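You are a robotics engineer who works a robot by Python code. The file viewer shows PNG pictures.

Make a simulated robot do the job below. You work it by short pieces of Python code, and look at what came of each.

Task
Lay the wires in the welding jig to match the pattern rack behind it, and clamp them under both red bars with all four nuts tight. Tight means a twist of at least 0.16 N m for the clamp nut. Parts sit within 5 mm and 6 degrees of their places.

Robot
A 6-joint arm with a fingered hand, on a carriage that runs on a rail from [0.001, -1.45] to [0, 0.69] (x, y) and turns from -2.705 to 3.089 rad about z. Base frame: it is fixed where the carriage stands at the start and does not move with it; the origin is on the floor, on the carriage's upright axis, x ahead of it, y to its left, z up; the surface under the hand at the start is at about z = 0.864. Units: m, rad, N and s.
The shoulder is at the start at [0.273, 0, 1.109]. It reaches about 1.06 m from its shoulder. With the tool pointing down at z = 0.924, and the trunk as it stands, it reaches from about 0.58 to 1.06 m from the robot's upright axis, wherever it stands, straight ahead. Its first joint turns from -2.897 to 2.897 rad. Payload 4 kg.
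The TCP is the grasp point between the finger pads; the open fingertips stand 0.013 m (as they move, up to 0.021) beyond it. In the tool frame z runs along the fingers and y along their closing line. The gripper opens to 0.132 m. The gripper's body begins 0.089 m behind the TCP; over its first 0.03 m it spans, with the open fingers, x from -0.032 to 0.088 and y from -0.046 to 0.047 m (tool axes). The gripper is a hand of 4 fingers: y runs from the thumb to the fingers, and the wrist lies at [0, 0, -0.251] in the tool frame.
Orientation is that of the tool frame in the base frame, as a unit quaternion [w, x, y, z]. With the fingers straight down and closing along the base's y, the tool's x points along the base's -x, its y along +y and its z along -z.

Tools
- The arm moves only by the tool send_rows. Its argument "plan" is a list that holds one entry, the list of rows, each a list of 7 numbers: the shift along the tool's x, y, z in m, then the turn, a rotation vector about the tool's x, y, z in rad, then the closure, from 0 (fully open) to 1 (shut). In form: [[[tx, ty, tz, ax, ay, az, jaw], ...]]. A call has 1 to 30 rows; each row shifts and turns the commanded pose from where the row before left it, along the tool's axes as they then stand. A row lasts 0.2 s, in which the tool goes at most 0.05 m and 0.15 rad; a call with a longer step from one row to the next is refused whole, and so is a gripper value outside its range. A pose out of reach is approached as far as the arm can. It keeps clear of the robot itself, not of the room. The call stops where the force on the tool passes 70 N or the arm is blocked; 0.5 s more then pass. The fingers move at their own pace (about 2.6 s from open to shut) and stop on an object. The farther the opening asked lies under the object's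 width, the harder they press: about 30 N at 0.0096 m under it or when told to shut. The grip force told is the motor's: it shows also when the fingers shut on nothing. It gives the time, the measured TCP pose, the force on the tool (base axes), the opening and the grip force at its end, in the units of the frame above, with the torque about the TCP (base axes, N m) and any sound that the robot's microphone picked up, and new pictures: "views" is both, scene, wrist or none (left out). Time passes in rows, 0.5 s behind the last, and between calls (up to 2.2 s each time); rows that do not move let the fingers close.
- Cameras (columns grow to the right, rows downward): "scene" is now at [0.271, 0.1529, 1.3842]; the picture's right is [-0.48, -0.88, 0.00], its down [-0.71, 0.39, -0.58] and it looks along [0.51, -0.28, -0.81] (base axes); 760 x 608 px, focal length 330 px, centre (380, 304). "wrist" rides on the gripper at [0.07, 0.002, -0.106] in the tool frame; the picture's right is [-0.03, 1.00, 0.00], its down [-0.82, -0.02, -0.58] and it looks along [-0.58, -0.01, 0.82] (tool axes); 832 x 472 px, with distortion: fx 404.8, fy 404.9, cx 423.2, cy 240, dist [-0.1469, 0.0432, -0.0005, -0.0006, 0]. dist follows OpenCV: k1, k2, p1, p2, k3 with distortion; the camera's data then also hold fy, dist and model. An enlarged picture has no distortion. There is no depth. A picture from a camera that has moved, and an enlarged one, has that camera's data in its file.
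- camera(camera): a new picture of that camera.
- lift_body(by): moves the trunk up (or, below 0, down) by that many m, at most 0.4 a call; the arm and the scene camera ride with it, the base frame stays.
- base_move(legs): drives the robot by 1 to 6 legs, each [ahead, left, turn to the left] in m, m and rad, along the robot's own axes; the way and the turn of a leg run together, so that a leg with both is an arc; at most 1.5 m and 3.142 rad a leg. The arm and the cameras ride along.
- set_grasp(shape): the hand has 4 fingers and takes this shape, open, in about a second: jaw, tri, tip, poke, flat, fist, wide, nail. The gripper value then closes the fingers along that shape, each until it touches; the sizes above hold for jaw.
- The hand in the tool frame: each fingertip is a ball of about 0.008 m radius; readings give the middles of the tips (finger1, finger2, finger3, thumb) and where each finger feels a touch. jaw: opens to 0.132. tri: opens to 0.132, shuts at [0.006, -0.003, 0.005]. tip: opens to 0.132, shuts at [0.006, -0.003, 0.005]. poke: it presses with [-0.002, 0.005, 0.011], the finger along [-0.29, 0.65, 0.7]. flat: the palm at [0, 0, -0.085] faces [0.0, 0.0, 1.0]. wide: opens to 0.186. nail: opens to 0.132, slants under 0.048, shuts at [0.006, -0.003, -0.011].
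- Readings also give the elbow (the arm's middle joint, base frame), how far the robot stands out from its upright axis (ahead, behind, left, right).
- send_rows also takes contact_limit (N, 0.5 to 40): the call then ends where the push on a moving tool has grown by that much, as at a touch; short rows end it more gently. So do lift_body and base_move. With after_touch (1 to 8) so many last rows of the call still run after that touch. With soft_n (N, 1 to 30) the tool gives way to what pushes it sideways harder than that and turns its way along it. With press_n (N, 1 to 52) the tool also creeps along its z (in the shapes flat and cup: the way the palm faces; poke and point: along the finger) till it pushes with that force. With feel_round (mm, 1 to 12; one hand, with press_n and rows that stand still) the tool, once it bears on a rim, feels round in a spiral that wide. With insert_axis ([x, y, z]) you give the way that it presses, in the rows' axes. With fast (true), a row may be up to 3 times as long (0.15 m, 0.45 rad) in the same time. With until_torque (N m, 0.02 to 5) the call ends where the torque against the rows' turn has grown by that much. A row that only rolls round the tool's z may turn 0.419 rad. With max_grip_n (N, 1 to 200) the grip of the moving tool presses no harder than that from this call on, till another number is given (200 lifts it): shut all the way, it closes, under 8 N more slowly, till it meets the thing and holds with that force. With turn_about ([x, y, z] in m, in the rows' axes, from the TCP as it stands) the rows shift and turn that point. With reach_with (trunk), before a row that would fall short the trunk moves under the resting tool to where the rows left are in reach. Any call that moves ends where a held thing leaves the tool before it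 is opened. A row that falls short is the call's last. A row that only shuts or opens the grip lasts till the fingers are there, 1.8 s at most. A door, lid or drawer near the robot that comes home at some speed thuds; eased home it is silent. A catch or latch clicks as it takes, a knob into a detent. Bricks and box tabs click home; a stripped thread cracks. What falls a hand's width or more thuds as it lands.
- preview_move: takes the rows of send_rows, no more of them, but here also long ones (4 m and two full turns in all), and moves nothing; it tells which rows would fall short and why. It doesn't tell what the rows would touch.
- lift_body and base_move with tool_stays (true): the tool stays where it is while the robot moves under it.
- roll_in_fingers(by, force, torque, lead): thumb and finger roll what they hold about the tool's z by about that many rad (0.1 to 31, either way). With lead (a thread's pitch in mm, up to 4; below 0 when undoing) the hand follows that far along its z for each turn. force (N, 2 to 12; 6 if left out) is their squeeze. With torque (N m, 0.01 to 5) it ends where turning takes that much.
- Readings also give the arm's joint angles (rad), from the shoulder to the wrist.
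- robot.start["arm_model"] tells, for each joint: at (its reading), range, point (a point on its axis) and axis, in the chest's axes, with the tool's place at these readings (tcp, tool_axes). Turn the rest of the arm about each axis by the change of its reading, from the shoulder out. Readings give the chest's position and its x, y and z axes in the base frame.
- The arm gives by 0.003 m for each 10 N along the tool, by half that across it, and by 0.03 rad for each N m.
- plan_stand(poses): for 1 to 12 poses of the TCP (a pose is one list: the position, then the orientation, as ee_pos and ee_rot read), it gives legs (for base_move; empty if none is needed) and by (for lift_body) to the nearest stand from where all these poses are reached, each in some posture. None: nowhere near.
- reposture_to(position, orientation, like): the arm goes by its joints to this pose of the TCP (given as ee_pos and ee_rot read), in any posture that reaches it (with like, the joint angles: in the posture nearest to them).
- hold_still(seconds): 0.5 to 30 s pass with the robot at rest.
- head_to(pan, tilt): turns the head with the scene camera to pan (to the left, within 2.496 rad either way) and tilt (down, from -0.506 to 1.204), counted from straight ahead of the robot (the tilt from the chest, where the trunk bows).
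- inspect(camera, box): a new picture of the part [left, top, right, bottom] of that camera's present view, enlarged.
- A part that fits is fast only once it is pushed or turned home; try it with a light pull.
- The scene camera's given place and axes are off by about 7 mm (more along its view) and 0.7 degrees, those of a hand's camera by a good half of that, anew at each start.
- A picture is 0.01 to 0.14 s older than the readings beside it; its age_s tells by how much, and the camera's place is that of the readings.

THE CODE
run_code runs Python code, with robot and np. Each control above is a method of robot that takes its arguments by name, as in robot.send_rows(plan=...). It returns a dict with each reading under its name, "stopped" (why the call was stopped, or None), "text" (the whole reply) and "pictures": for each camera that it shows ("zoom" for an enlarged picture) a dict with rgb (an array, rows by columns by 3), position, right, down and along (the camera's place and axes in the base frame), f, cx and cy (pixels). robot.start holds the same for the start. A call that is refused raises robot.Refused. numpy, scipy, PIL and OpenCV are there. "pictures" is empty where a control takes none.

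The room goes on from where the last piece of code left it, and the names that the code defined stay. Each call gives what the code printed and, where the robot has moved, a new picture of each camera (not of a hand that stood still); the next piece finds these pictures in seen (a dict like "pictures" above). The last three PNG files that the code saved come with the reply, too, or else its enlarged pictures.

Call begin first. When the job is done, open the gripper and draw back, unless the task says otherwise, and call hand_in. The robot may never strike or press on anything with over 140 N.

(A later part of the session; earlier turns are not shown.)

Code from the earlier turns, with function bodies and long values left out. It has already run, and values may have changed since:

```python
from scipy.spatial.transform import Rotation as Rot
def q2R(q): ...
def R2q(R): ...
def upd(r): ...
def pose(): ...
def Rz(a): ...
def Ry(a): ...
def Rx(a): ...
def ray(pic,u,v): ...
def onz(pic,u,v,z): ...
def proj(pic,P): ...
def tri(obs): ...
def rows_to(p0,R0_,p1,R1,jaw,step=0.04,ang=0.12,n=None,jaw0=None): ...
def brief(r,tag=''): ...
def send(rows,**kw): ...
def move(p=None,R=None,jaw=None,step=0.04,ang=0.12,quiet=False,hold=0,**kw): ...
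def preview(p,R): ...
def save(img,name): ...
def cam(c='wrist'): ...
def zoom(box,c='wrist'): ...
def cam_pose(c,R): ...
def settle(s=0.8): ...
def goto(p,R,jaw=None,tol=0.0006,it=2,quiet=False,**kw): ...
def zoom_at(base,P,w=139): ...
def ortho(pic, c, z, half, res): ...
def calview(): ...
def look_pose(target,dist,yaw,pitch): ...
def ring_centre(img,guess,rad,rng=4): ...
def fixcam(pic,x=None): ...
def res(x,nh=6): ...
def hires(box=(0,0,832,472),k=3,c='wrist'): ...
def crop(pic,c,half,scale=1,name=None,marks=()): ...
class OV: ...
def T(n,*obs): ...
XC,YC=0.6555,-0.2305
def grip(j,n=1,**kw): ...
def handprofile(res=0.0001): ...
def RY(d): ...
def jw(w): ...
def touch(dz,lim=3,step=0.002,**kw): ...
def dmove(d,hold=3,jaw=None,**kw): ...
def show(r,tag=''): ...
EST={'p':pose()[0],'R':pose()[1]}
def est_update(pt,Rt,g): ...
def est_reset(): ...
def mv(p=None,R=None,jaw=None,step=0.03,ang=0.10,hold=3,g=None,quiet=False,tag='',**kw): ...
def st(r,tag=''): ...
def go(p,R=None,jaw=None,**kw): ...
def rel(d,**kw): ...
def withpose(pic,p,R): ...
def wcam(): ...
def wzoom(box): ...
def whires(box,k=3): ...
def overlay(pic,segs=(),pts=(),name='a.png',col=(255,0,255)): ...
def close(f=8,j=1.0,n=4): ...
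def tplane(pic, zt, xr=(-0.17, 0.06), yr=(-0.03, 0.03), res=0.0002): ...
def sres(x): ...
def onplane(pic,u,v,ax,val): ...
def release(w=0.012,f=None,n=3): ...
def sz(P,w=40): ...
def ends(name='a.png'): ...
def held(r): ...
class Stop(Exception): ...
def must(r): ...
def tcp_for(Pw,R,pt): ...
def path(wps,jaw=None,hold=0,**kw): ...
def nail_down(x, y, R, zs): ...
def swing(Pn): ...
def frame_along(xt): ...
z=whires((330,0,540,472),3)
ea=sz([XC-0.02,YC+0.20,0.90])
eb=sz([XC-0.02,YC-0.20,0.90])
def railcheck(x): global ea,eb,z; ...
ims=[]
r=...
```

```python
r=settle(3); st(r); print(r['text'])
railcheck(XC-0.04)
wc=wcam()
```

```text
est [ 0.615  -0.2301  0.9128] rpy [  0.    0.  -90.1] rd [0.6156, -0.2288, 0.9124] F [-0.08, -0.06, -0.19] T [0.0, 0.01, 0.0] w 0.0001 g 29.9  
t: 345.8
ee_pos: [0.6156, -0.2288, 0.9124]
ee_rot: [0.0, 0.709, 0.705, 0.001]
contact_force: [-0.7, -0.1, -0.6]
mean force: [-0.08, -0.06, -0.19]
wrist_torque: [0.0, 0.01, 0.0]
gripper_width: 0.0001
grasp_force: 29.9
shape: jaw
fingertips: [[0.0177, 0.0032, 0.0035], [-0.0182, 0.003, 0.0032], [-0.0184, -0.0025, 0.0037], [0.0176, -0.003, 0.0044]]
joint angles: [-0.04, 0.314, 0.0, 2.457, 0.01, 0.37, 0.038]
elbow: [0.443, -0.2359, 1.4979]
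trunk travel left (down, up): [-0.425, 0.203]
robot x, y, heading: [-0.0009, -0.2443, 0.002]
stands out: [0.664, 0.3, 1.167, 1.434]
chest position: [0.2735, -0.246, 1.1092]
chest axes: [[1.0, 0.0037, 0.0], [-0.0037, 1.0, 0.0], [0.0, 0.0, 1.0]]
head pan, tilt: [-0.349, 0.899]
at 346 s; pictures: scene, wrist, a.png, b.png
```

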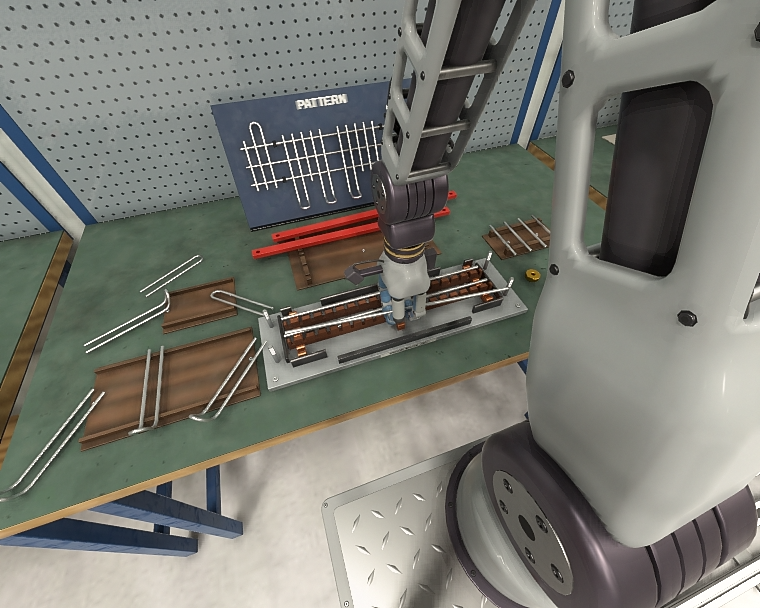

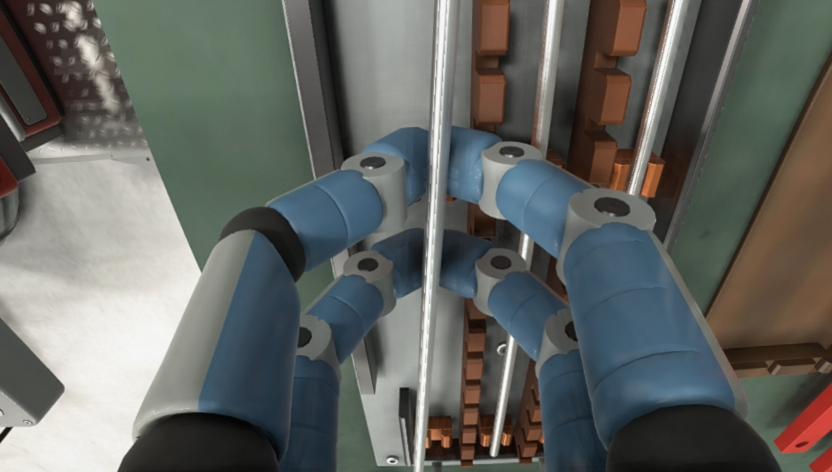

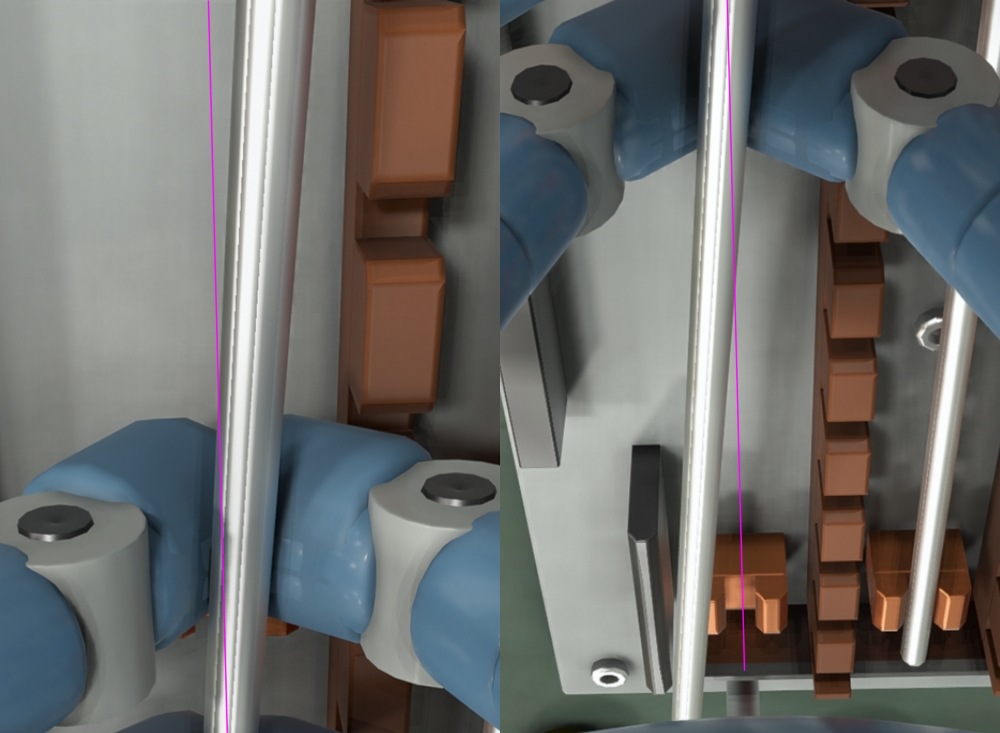

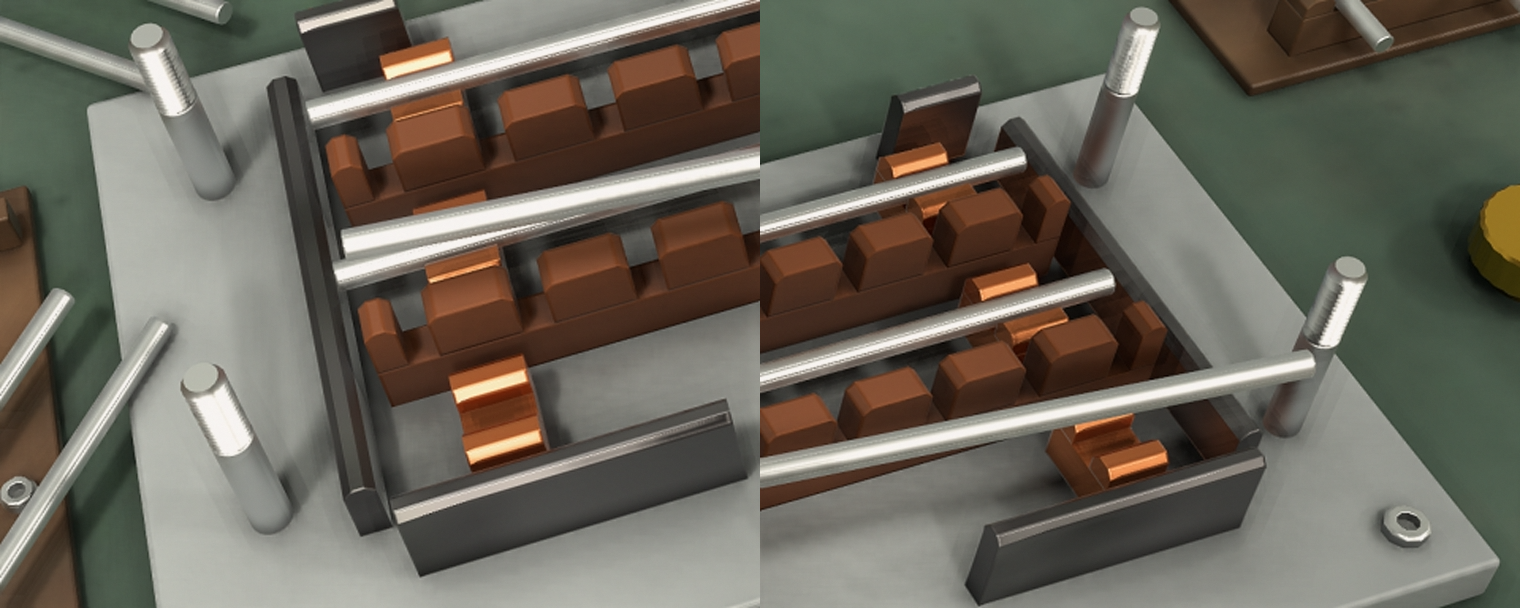

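```python
def line_from(zp,a,b,scene_obs):
    o,d1=ray(zp,*a); _,d2=ray(zp,*b); n=np.cross(d1,d2); out=[]
    for pic,u,v in scene_obs:
        o2,d=ray(pic,u,v); out.append(o2+d*((o-o2)@n)/(d@n))
    return out
h=z['rgb'].shape[0]//2
L,Rr=line_from(z,(100+273,5),(100+188,h+715),[(ea,346,241),(eb,552,363)])
print(L,Rr,np.linalg.norm(L-Rr),(L+Rr)/2)
print('tool',EST['R'].T@(L-EST['p']),EST['R'].T@(Rr-EST['p']))
zz=sz(EST['p']+[0,0,0.005],25); save(zz['rgb'],'a.png')
```

```text
[ 0.6288 -0.0293  0.9296] [ 0.6013 -0.4458  0.912 ] 0.4177797850215165 [ 0.6151 -0.2376  0.9208]
tool [ 0.2008  0.0136 -0.0167] [-0.2158 -0.0134  0.0008]
at 346 s; pictures: a.png
```

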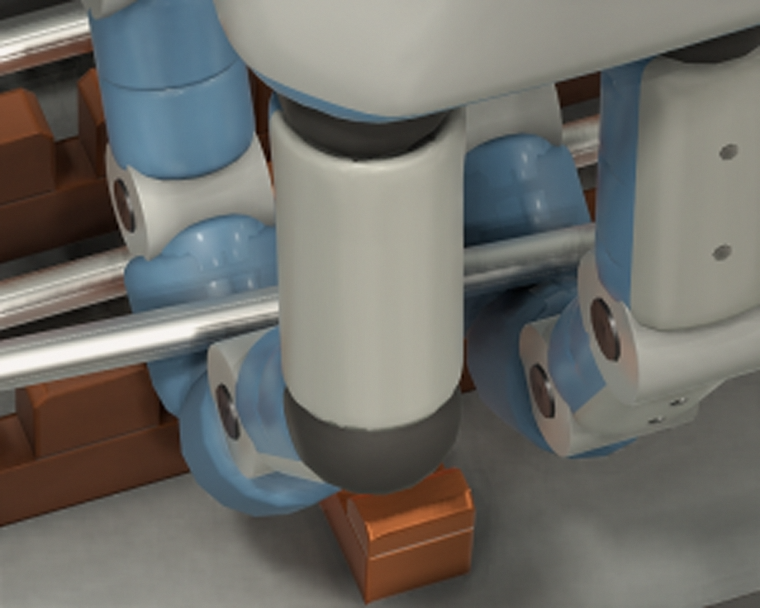

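```python
R=RY(-90)
r=path([([0.615,YC+0.006,0.935],R,5),([0.8304,YC+0.006,0.935],R,18)],hold=2)
zz=zoom([230,170,510,320],'scene'); save(zz['rgb'][110:500],'a.png')
```

```text
path est [ 0.8306 -0.2245  0.9349] rpy [  0.   0. -90.] rd [0.8317, -0.2247, 0.9344] F [0.17, -0.19, -0.44] T [0.02, -0.01, 0.02] w 0.0001 g 30.3
at 351 s; pictures: scene, wrist, a.png
```

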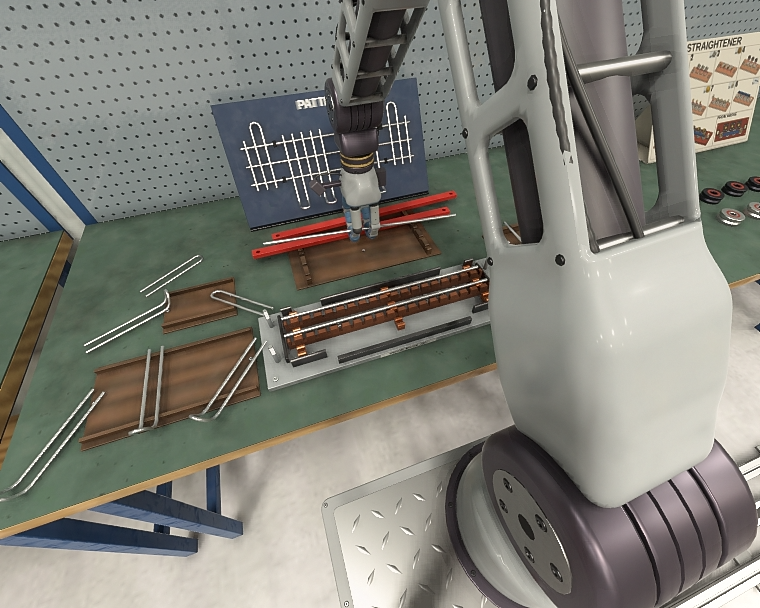

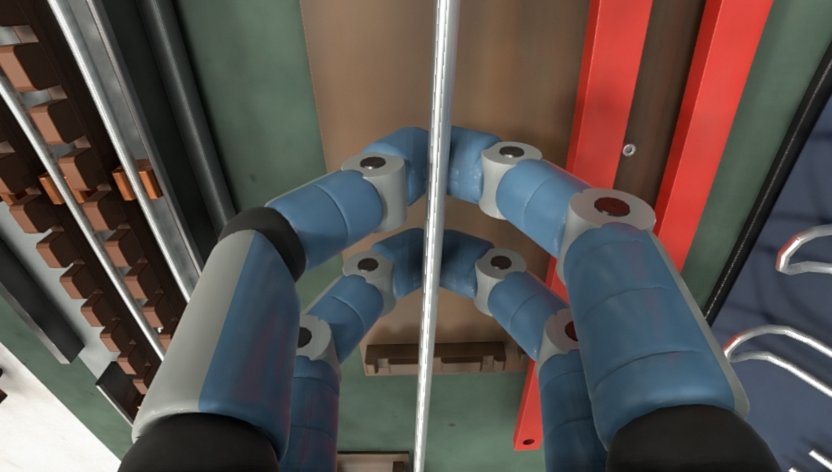

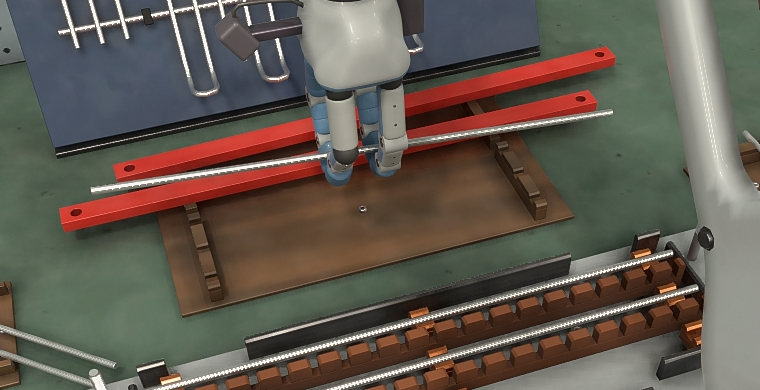

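```python
def align_R(Rcur,d_tool,d_world):
    a=Rcur@(np.array(d_tool)/np.linalg.norm(d_tool)); b=np.array(d_world,float)/np.linalg.norm(d_world); c=np.cross(a,b)
    return Rot.from_rotvec(c/max(np.linalg.norm(c),1e-9)*np.arctan2(np.linalg.norm(c),a@b)).as_matrix()@Rcur
R=align_R(RY(-90),[0.4166,0.027,-0.0175],[0,1,0]); mt=np.array([-0.0075,0.0005,-0.008])
p=np.array([0.8306,YC,0.8872])-R@mt; print(p)
must(mv(p+[0,0,0.012],R,step=0.008,ang=0.02))
r=mv(p,R,step=0.002,contact_limit=2.5)
z=whires((280,0,620,472),2)
overlay(z,[([0.8306,0,0.8795],[0.8306,-0.44,0.8795])]);
```

```text
[ 0.8296 -0.2234  0.8789]
 est [ 0.83   -0.2232  0.8908] rpy [ -0.1  -2.3 -86.3] rd [0.8311, -0.2225, 0.8904] F [0.15, 0.02, -1.18] T [0.02, 0.01, 0.02] w 0.0001 g 29.9  
 est [ 0.8299 -0.2233  0.8789] rpy [ -0.1  -2.4 -86.2] rd [0.8307, -0.2232, 0.8789] F [-0.04, 0.14, -1.0] T [-0.01, 0.03, -0.01] w 0.0001 g 29.9
at 355 s; pictures: scene, wrist, a.png
```

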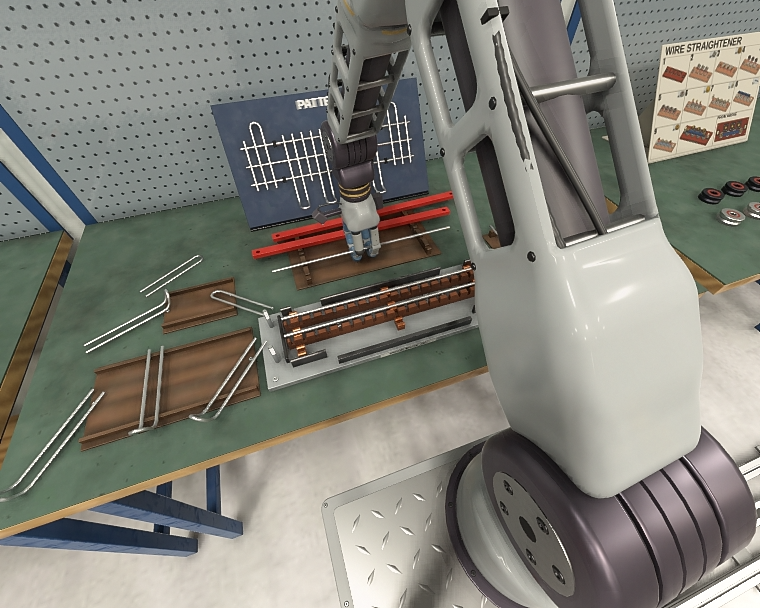

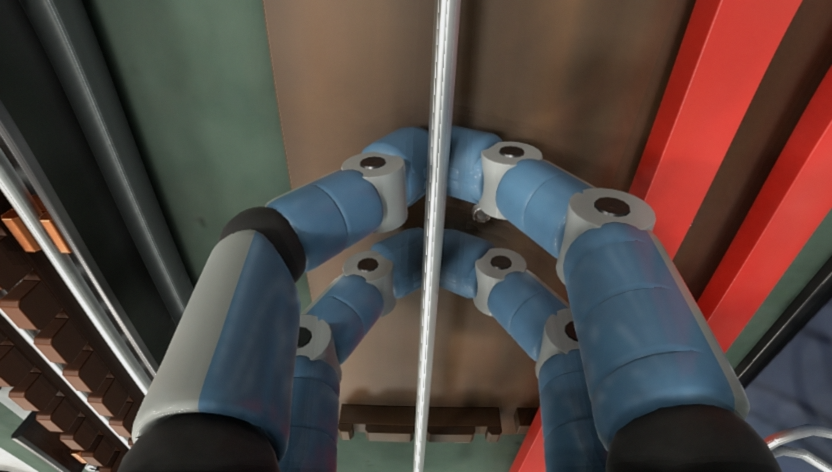

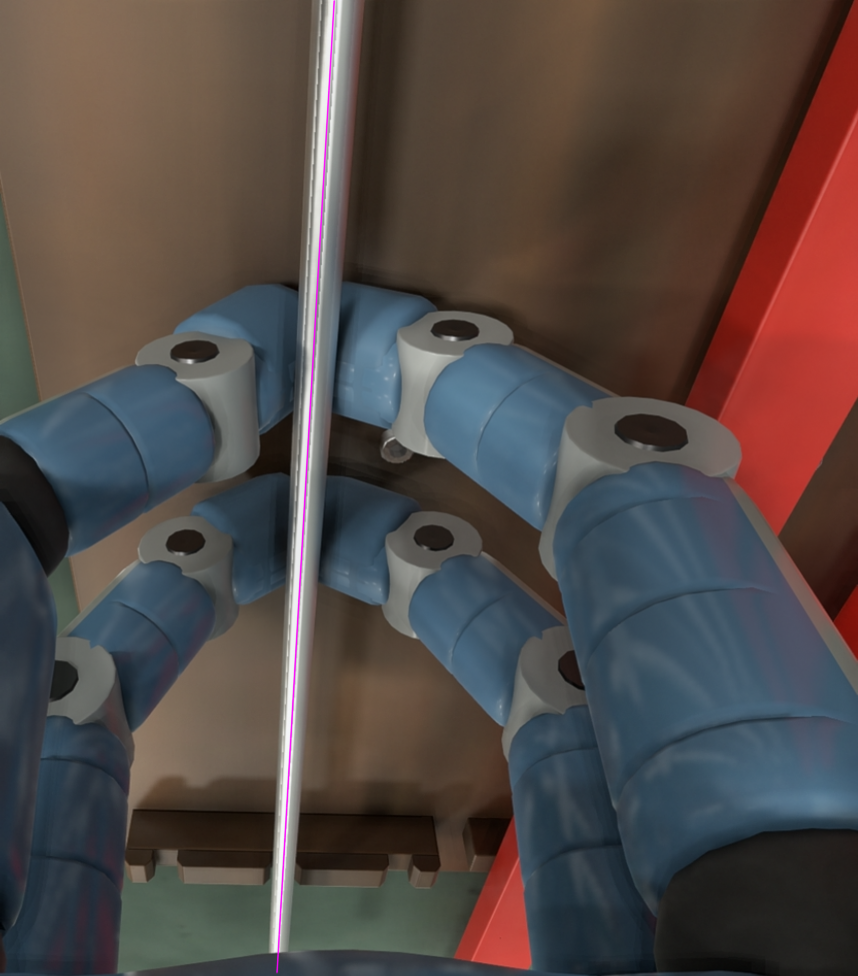

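```python
release(0.014)
must(rel([0,0,0.025],step=0.008,quiet=True))
must(go([0.8304,YC,0.903],RY(-90),step=0.01))
z=whires((280,0,620,472),2)
overlay(z,[([0.8306,0,0.8795],[0.8306,-0.4405,0.8795])],[[0.8306,-0.4405,0.8795]]);
ea=sz([0.83,-0.05,0.88]);eb=sz([0.83,-0.41,0.88]); save(np.hstack([ea['rgb'],eb['rgb']]),'b.png')
```

```text
open est [ 0.8299 -0.2233  0.8789] rpy [ -0.1  -2.4 -86.2] rd [0.8307, -0.2232, 0.8789] F [0.18, 0.03, -0.28] T [-0.01, -0.01, 0.03] w 0.014 g 0.0  
 est [ 0.8305 -0.2302  0.9032] rpy [  0.1   0.  -90. ] rd [0.8307, -0.2295, 0.9039] F [-0.04, 0.09, 0.1] T [0.0, -0.01, -0.02] w 0.014 g 0.1
at 360 s; pictures: scene, wrist, a.png, b.png
```

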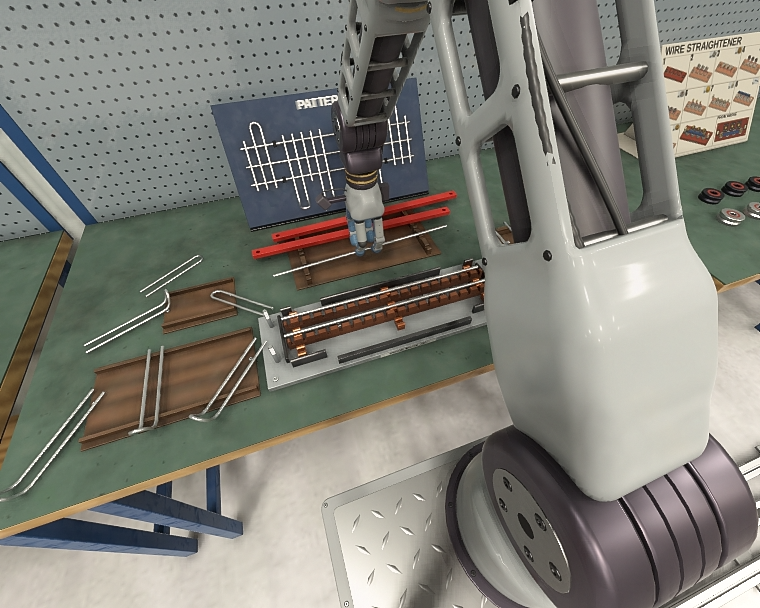

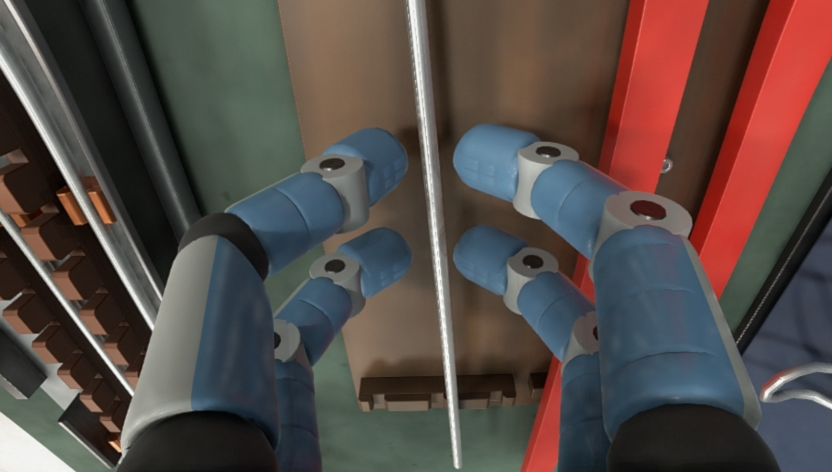

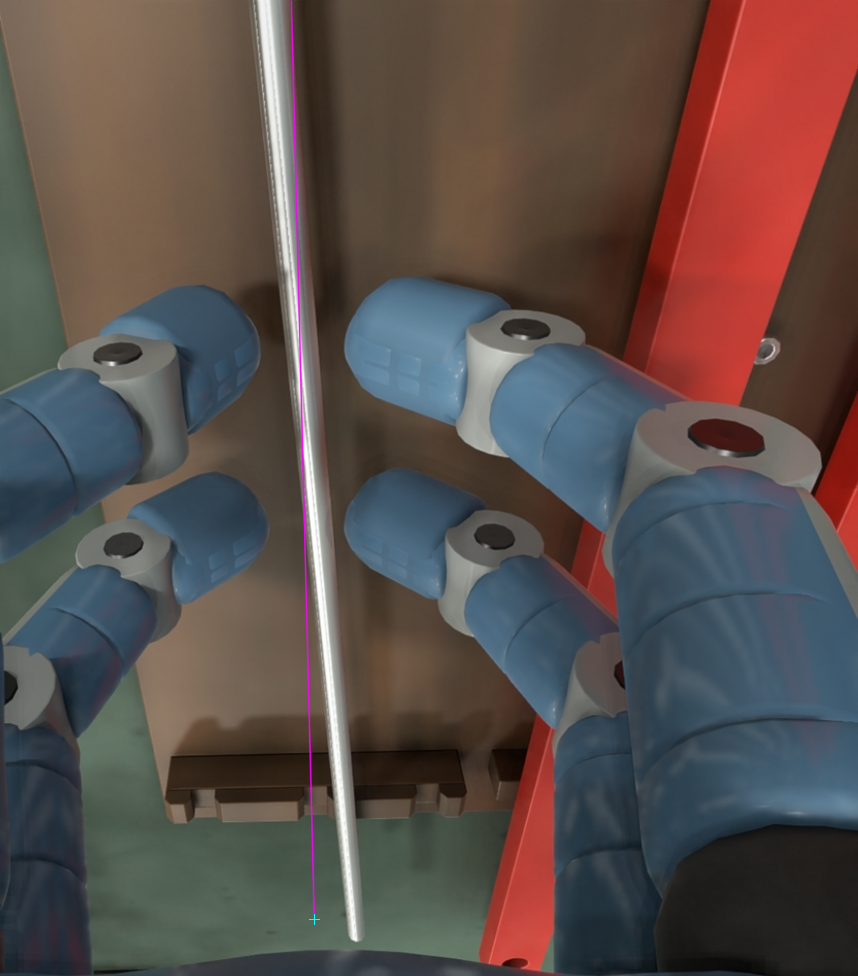

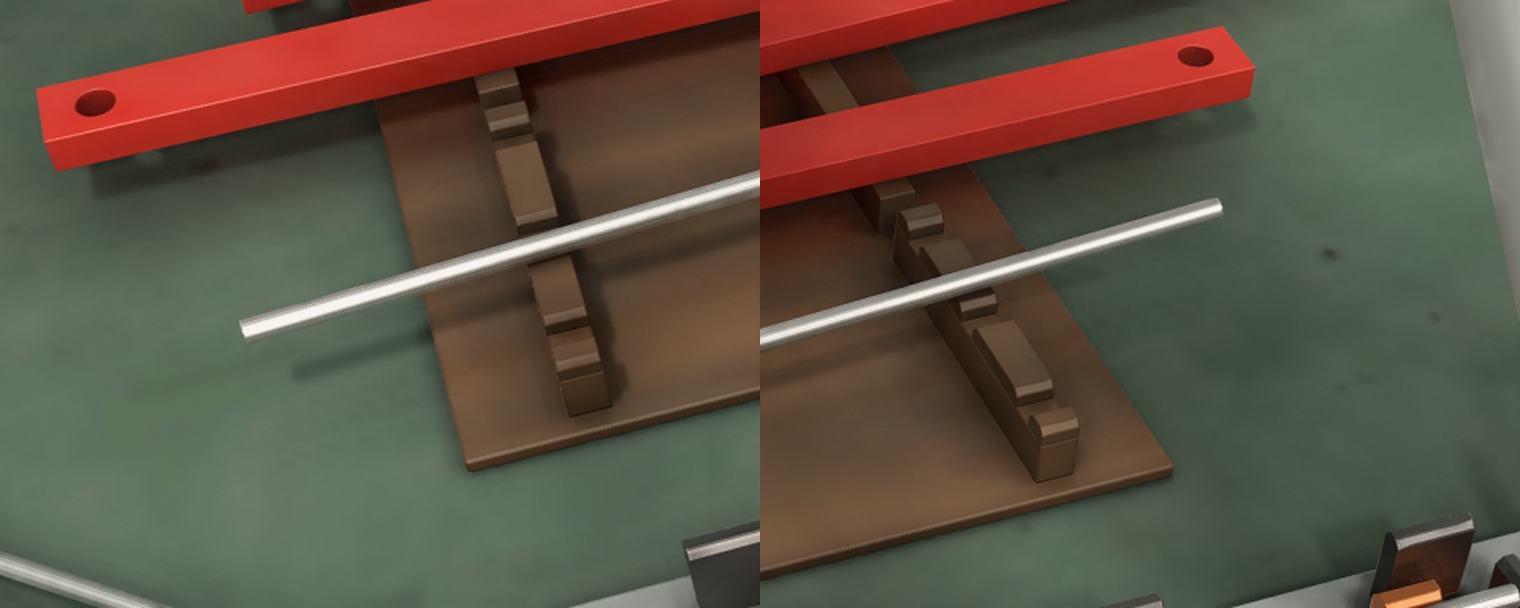

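```python
zr=0.8835
A=onz(z,272,5,zr);B=onz(z,356,937,zr); d=(B-A)/np.linalg.norm(B-A); print(A,B,np.degrees(np.arctan2(d[0],-d[1])))
print(onz(ea,243,331,zr),onz(eb,459,206,zr))
mid=B-d*0.21; R=frame_along(-d); print(mid)
tcp=mid-R@[0,0.0007,0.0035]
must(go(tcp+[0,0,0.016],R,step=0.01))
z=whires((280,0,620,472),2)
overlay(z,[(mid-d*0.2,mid+d*0.21)],[mid+d*0.21]);
```

```text
[ 0.8278 -0.1655  0.8835] [ 0.8453 -0.4456  0.8835] 3.5889641721136782
[ 0.8297 -0.018   0.8835] [ 0.8574 -0.4436  0.8835]
[ 0.8322 -0.236   0.8835]
 est [ 0.8315 -0.236   0.9031] rpy [  0.1   0.  -86.5] rd [0.8316, -0.2359, 0.9034] F [-0.15, -0.27, -0.19] T [-0.04, 0.0, 0.0] w 0.014 g 0.0
at 361 s; pictures: scene, wrist, a.png
```

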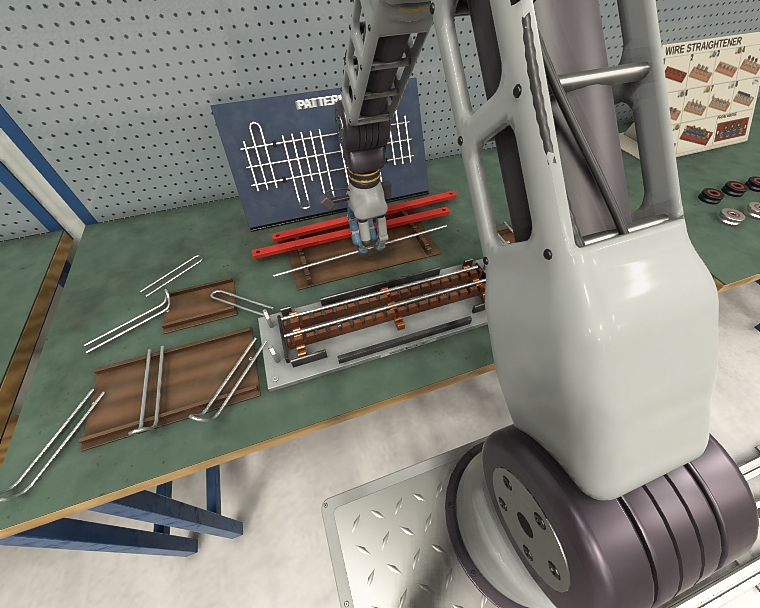

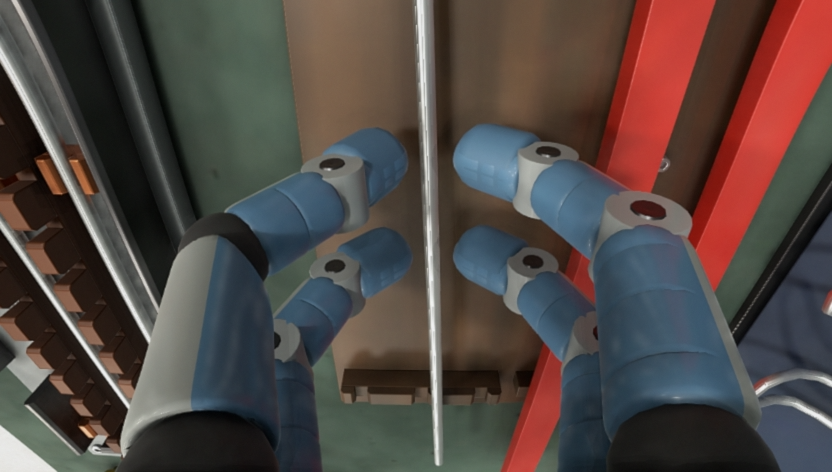

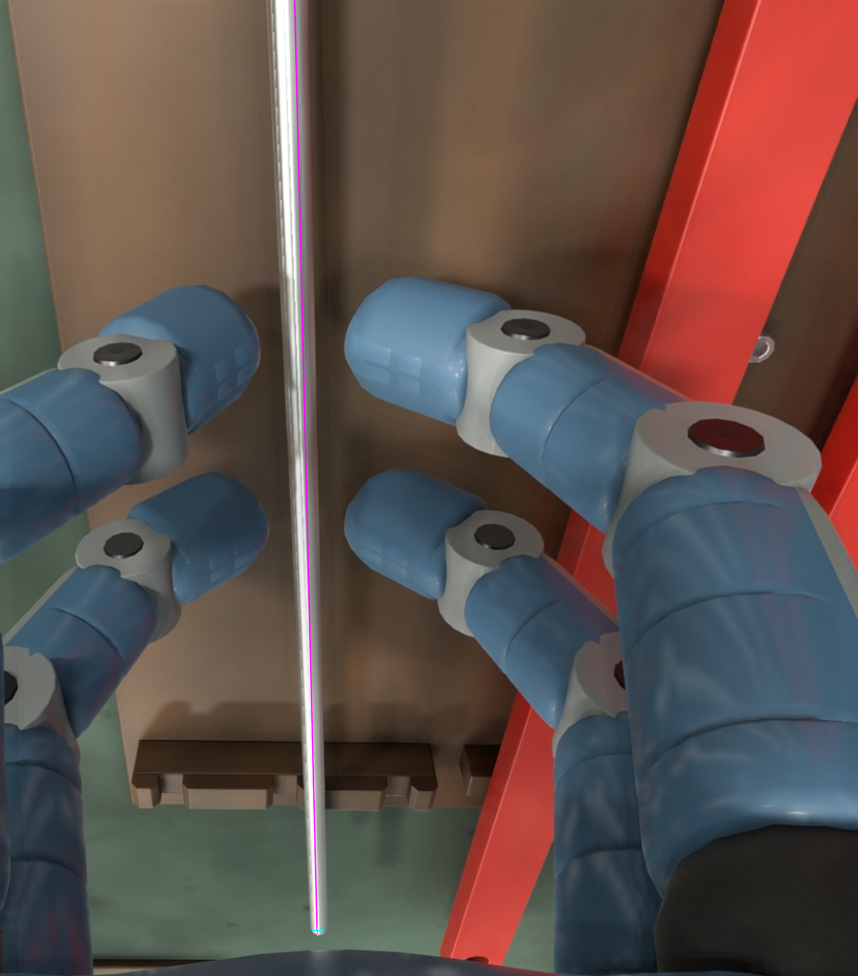

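```python
tcp=tcp+[-0.0004,0.002,0]
r=mv(tcp,R,step=0.003,contact_limit=2.5,g=0.1)
r=close(4,n=4)
r=must(rel([0,0,0.008],step=0.004))
print([t[2] for t in r['touch'] if t])
```

```text
est [ 0.8309 -0.2343  0.8871] rpy [ -0.   -0.  -86.4] rd [0.8289, -0.2362, 0.8881] F [-0.1, 0.26, 0.1] T [0.02, 0.0, 0.01] w 0.014 g 0.0  
close est [ 0.8309 -0.2343  0.8871] rpy [ -0.   -0.  -86.4] rd [0.8289, -0.2362, 0.8878] F [0.39, -0.09, 0.06] T [0.01, 0.01, 0.03] w 0.0021 g 4.1 {'touch': [[0.0184, 0.0032, 0.0016], [-0.0186, 0.0029, 0.002], [-0.0176, -0.0027, 0.0019], [0.019, -0.0022, 0.0021]]} 
[[0.0186, 0.0086, 0.0046], [-0.0173, 0.0087, 0.0051], [-0.018, -0.0075, 0.0053], [0.018, -0.0084, 0.0056]]
 est [ 0.8304 -0.2343  0.8951] rpy [ -0.   -0.1 -86.3] rd [0.8292, -0.2344, 0.8949] F [-0.02, -0.19, -0.47] T [-0.03, 0.01, -0.01] w 0.0021 g 4.2 {'touch': [[0.0181, 0.0033, 0.0019], [-0.0183, 0.0034, 0.0021], [-0.0179, -0.002, 0.0019], [0.0172, -0.0026, 0.0019]]} 
[0.0019, 0.0021, 0.0019, 0.0019]
at 366 s; pictures: scene, wrist
```

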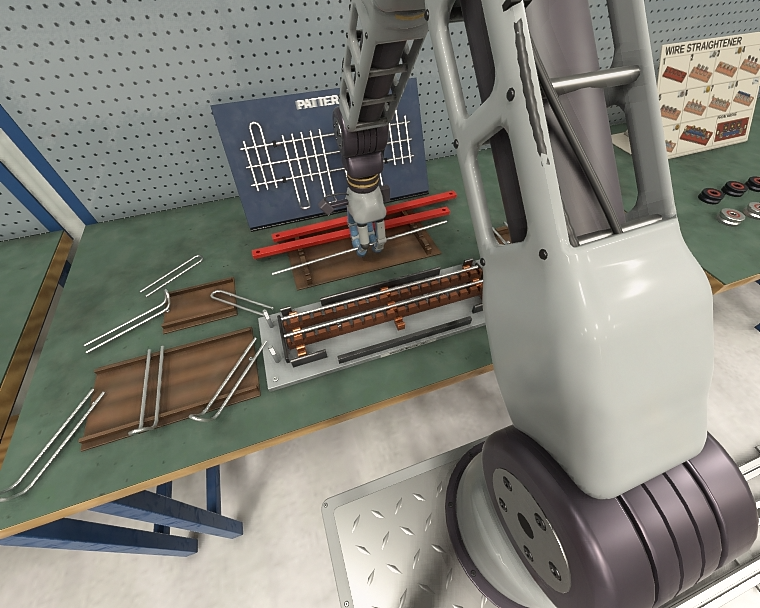

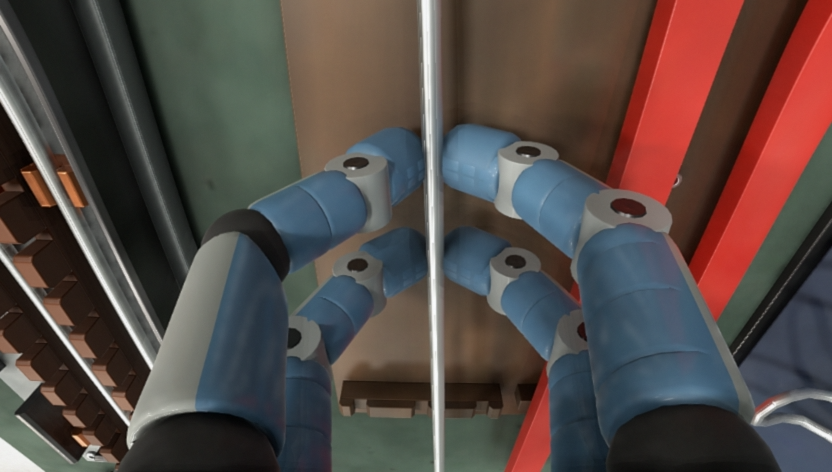

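```python
def tz(r): 
    t=[a for a in r.get('touch',[]) if a]; return np.round([np.mean([a[2] for a in t]) if t else np.nan,len(t)],4)
for i in range(3):
    r=settle(2); print(tz(r),r['gripper_width'],r['mean force'])
r=mv([0.8304,YC-0.002,0.896],RY(-90)); print(tz(r))
```

```text
[0.002 4.   ] 0.0021 [0.15, -0.02, -1.08]
[0.0017 4.    ] 0.0021 [0.08, 0.03, -0.74]
[0.0022 4.    ] 0.002 [0.09, 0.07, -0.72]
 est [ 0.8302 -0.2329  0.8959] rpy [ -0.1   0.  -90. ] rd [0.8298, -0.2342, 0.8955] F [0.03, 0.04, -0.61] T [0.0, -0.02, -0.05] w 0.0 g 4.2 {'touch': [[0.0191, 0.0032, -0.0034], None, None, [0.0192, -0.001, -0.0046]]} 
[-0.004  2.   ]
at 373 s; pictures: scene, wrist
```

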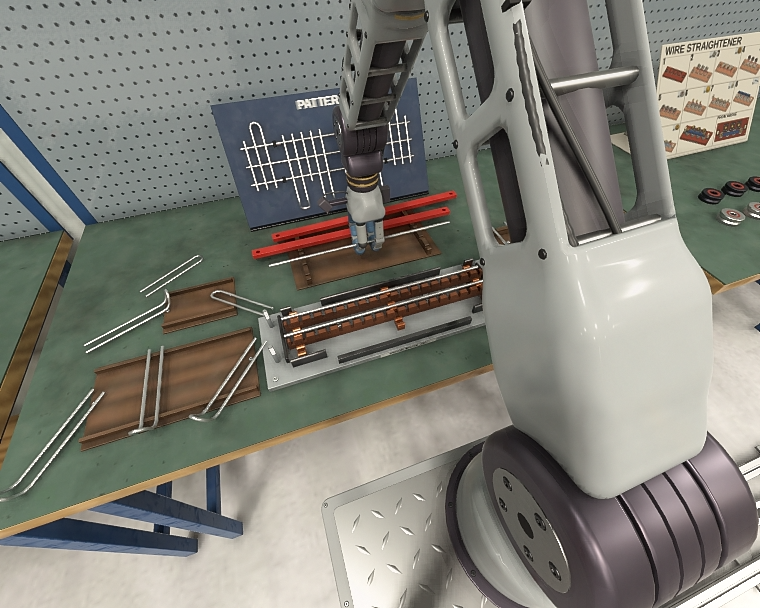

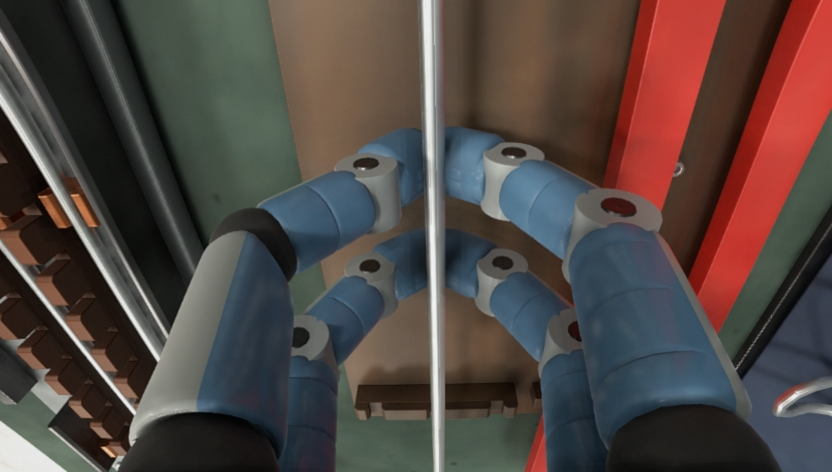

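```python
r=mv([0.8300,YC-0.002,0.880],RY(-90),step=0.004,hold=1,contact_limit=4)
release(0.014)
must(go([0.8304,YC,0.903],RY(-90),step=0.01))
z=whires((280,0,620,472),2)
overlay(z,[([0.8306,0,0.8795],[0.8306,-0.4405,0.8795])],[[0.8306,-0.4405,0.8795]]);
ea=sz([0.83,-0.05,0.88]);eb=sz([0.83,-0.41,0.88]); save(np.hstack([ea['rgb'],eb['rgb']]),'b.png')
```

```text
est [ 0.8298 -0.2327  0.8799] rpy [  0.  -0. -90.] rd [0.829, -0.2331, 0.8797] F [0.1, -0.7, -0.7] T [-0.03, 0.0, 0.01] w 0.0 g 4.3  
open est [ 0.8298 -0.2327  0.8799] rpy [  0.  -0. -90.] rd [0.829, -0.2331, 0.8799] F [0.04, -0.2, -0.15] T [0.03, 0.02, 0.0] w 0.0143 g 0.2  
 est [ 0.8304 -0.2305  0.9028] rpy [  0.  -0. -90.] rd [0.8305, -0.2305, 0.9022] F [-0.08, 0.17, -0.1] T [-0.01, -0.03, 0.0] w 0.0142 g 0.1
at 378 s; pictures: scene, wrist, a.png, b.png
```

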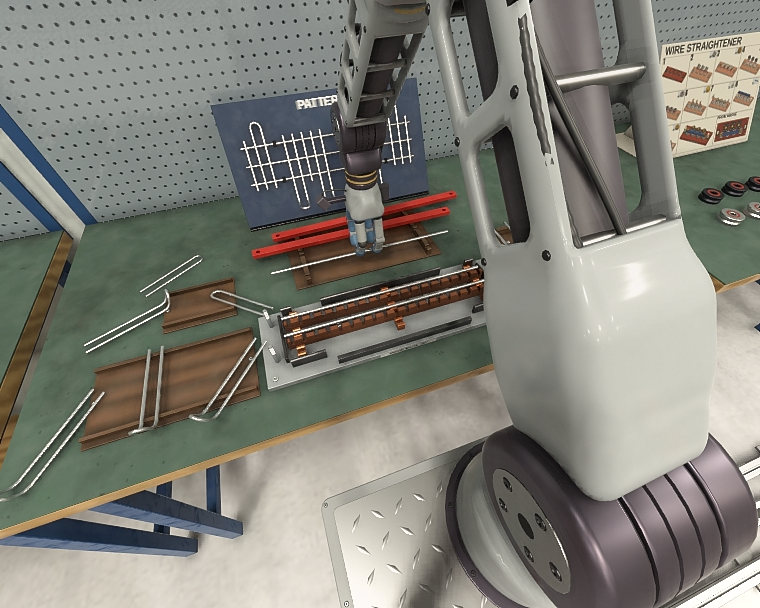

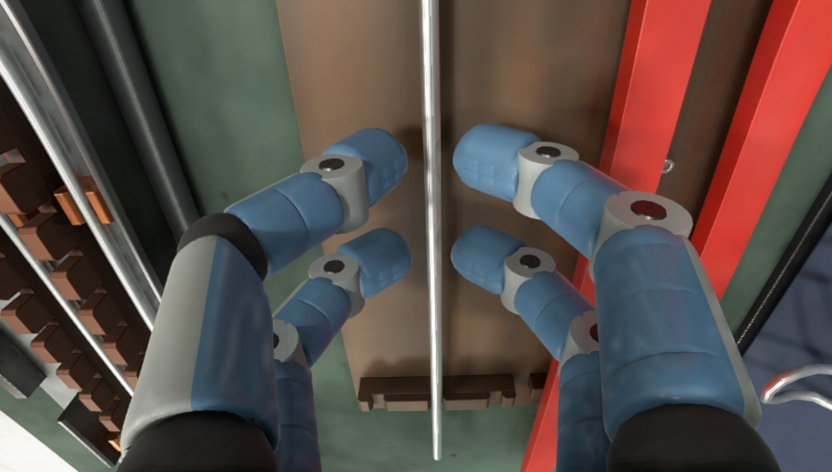

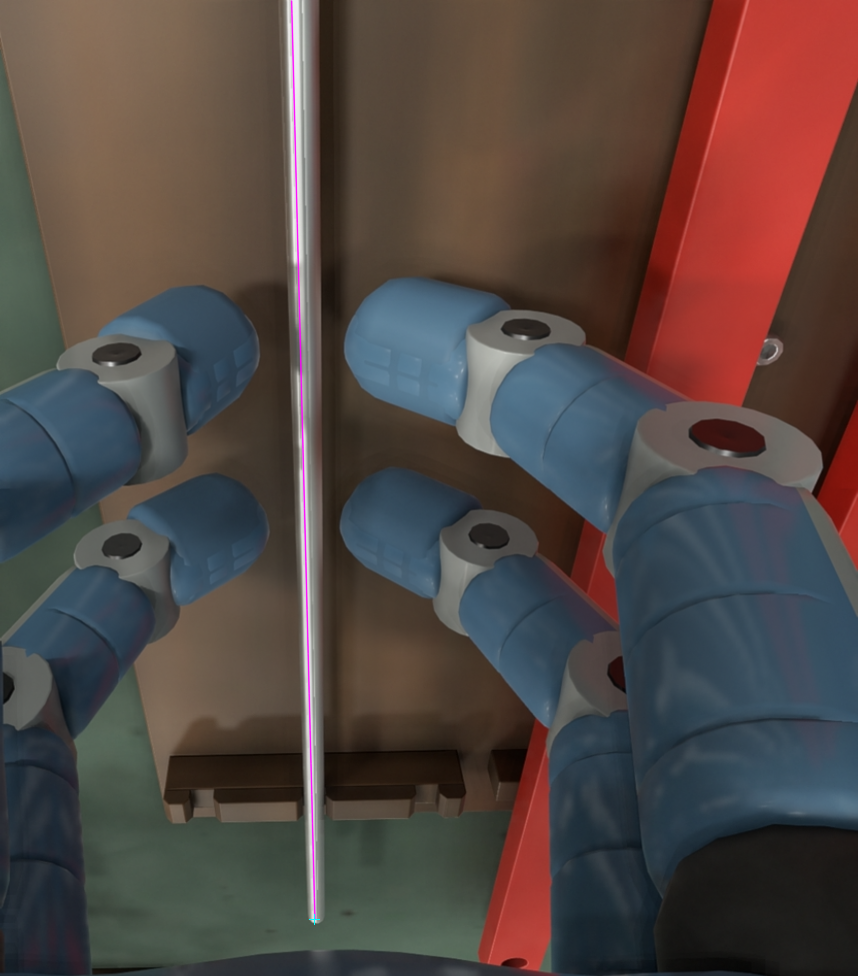

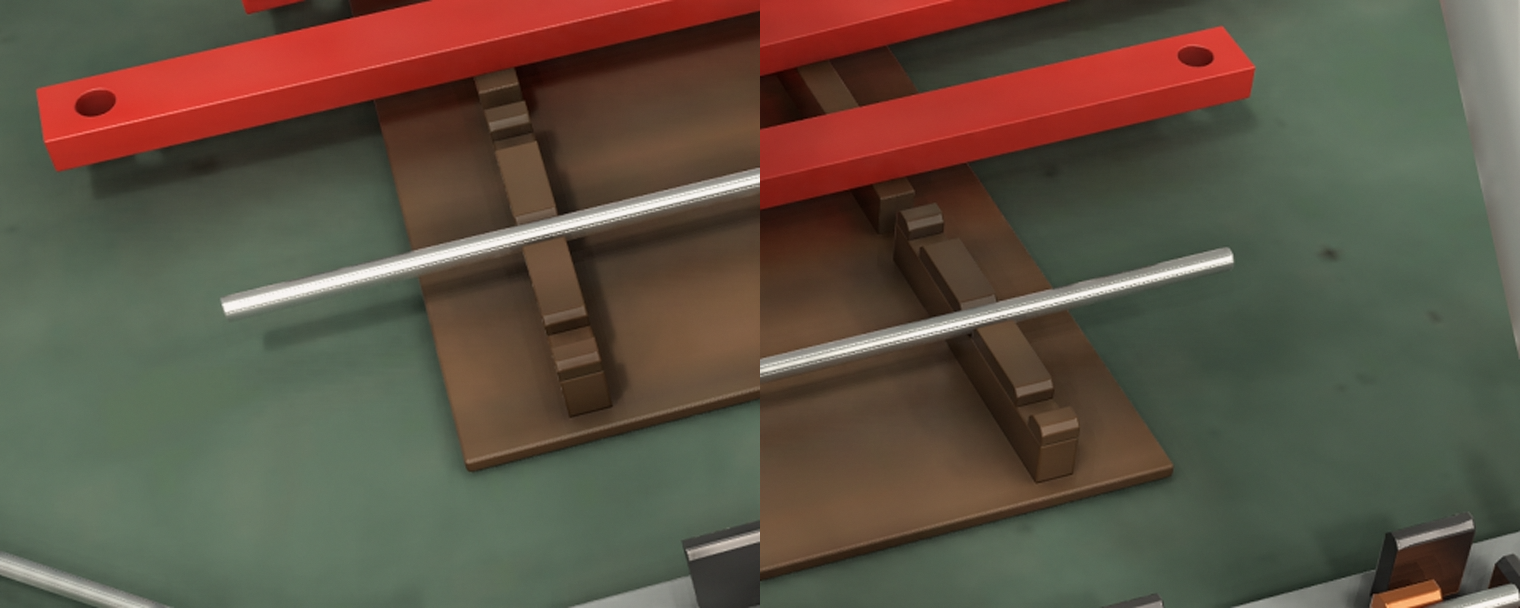

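```python
R=RY(-90)
r=mv([0.8306,-0.2305,0.8835],R,step=0.003,contact_limit=2.5,g=0.1)
r=close(4,n=4)
r=must(rel([0,0,0.008],step=0.003)); print(tz(r))
if 0.003<tz(r)[0]<0.0058:
    r=must(mv([0.8306,YC,0.925],R,step=0.008,hold=0)); 
    r=must(mv([XC-0.04-0.0005,YC,0.925],R,step=0.018,hold=0))
    r=must(mv([XC-0.04-0.0005,YC,0.913],R,step=0.005,hold=3)); print(tz(r))
    railcheck(XC-0.04)
```

```text
est [ 0.8306 -0.2305  0.8835] rpy [  0.  -0. -90.] rd [0.8304, -0.2305, 0.8834] F [-0.02, -0.16, 0.15] T [0.03, -0.04, -0.04] w 0.0142 g 0.0  
close est [ 0.8306 -0.2305  0.8835] rpy [  0.  -0. -90.] rd [0.8306, -0.2305, 0.8835] F [0.61, 0.22, -0.12] T [0.05, 0.01, 0.03] w 0.0007 g 3.9 {'touch': [[0.0182, 0.0029, 0.005], [-0.0182, 0.0029, 0.0053], [-0.018, -0.0027, 0.0046], [0.0187, -0.0027, 0.0041]]} 
[[0.018, 0.0103, 0.0046], [-0.0181, 0.0092, 0.0058], [-0.0177, -0.0085, 0.0046], [0.0176, -0.0094, 0.0062]]
 est [ 0.8307 -0.2305  0.8914] rpy [  0.  -0. -90.] rd [0.8311, -0.2304, 0.891] F [-0.1, -0.05, -0.87] T [0.0, 0.03, 0.0] w 0.002 g 3.5 {'touch': [[0.0188, 0.0034, 0.0053], [-0.0185, 0.0008, 0.0049], [-0.0191, -0.0039, 0.0046], [0.018, -0.0023, 0.0046]]} 
[0.0048 4.    ]
 est [ 0.8307 -0.2305  0.9248] rpy [ -0.1   0.  -90. ] rd [0.8309, -0.2304, 0.9242] F [-0.6, 0.0, -1.0] T [-0.03, 0.1, 0.0] w 0.002 g 4.6 {'touch': [[0.019, 0.0044, 0.005], [-0.0173, 0.0023, 0.0049], [-0.0185, -0.0043, 0.0045], [0.0181, -0.0025, 0.0046]]} 
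 est [ 0.6147 -0.2304  0.9253] rpy [ -0.1   0.  -90. ] rd [0.6145, -0.2304, 0.9255] F [-0.8, -0.2, -0.8] T [0.0, -0.01, 0.02] w 0.002 g 3.8 {'touch': [[0.0194, 0.0046, 0.0045], [-0.0175, 0.0025, 0.0049], [-0.0194, -0.0036, 0.005], [0.0179, -0.002, 0.0047]]} 
 est [ 0.6147 -0.2304  0.9131] rpy [  0.1  -0.  -90. ] rd [0.6138, -0.2299, 0.9135] F [0.17, -0.01, -0.91] T [-0.03, -0.01, 0.0] w 0.002 g 4.3 {'touch': [[0.0194, 0.0044, 0.0051], [-0.0181, 0.0017, 0.0059], [-0.0194, -0.0038, 0.0044], [0.0186, -0.0015, 0.0044]]} 
[0.005 4.   ]
at 389 s; pictures: scene, wrist, a.png, b.png
```

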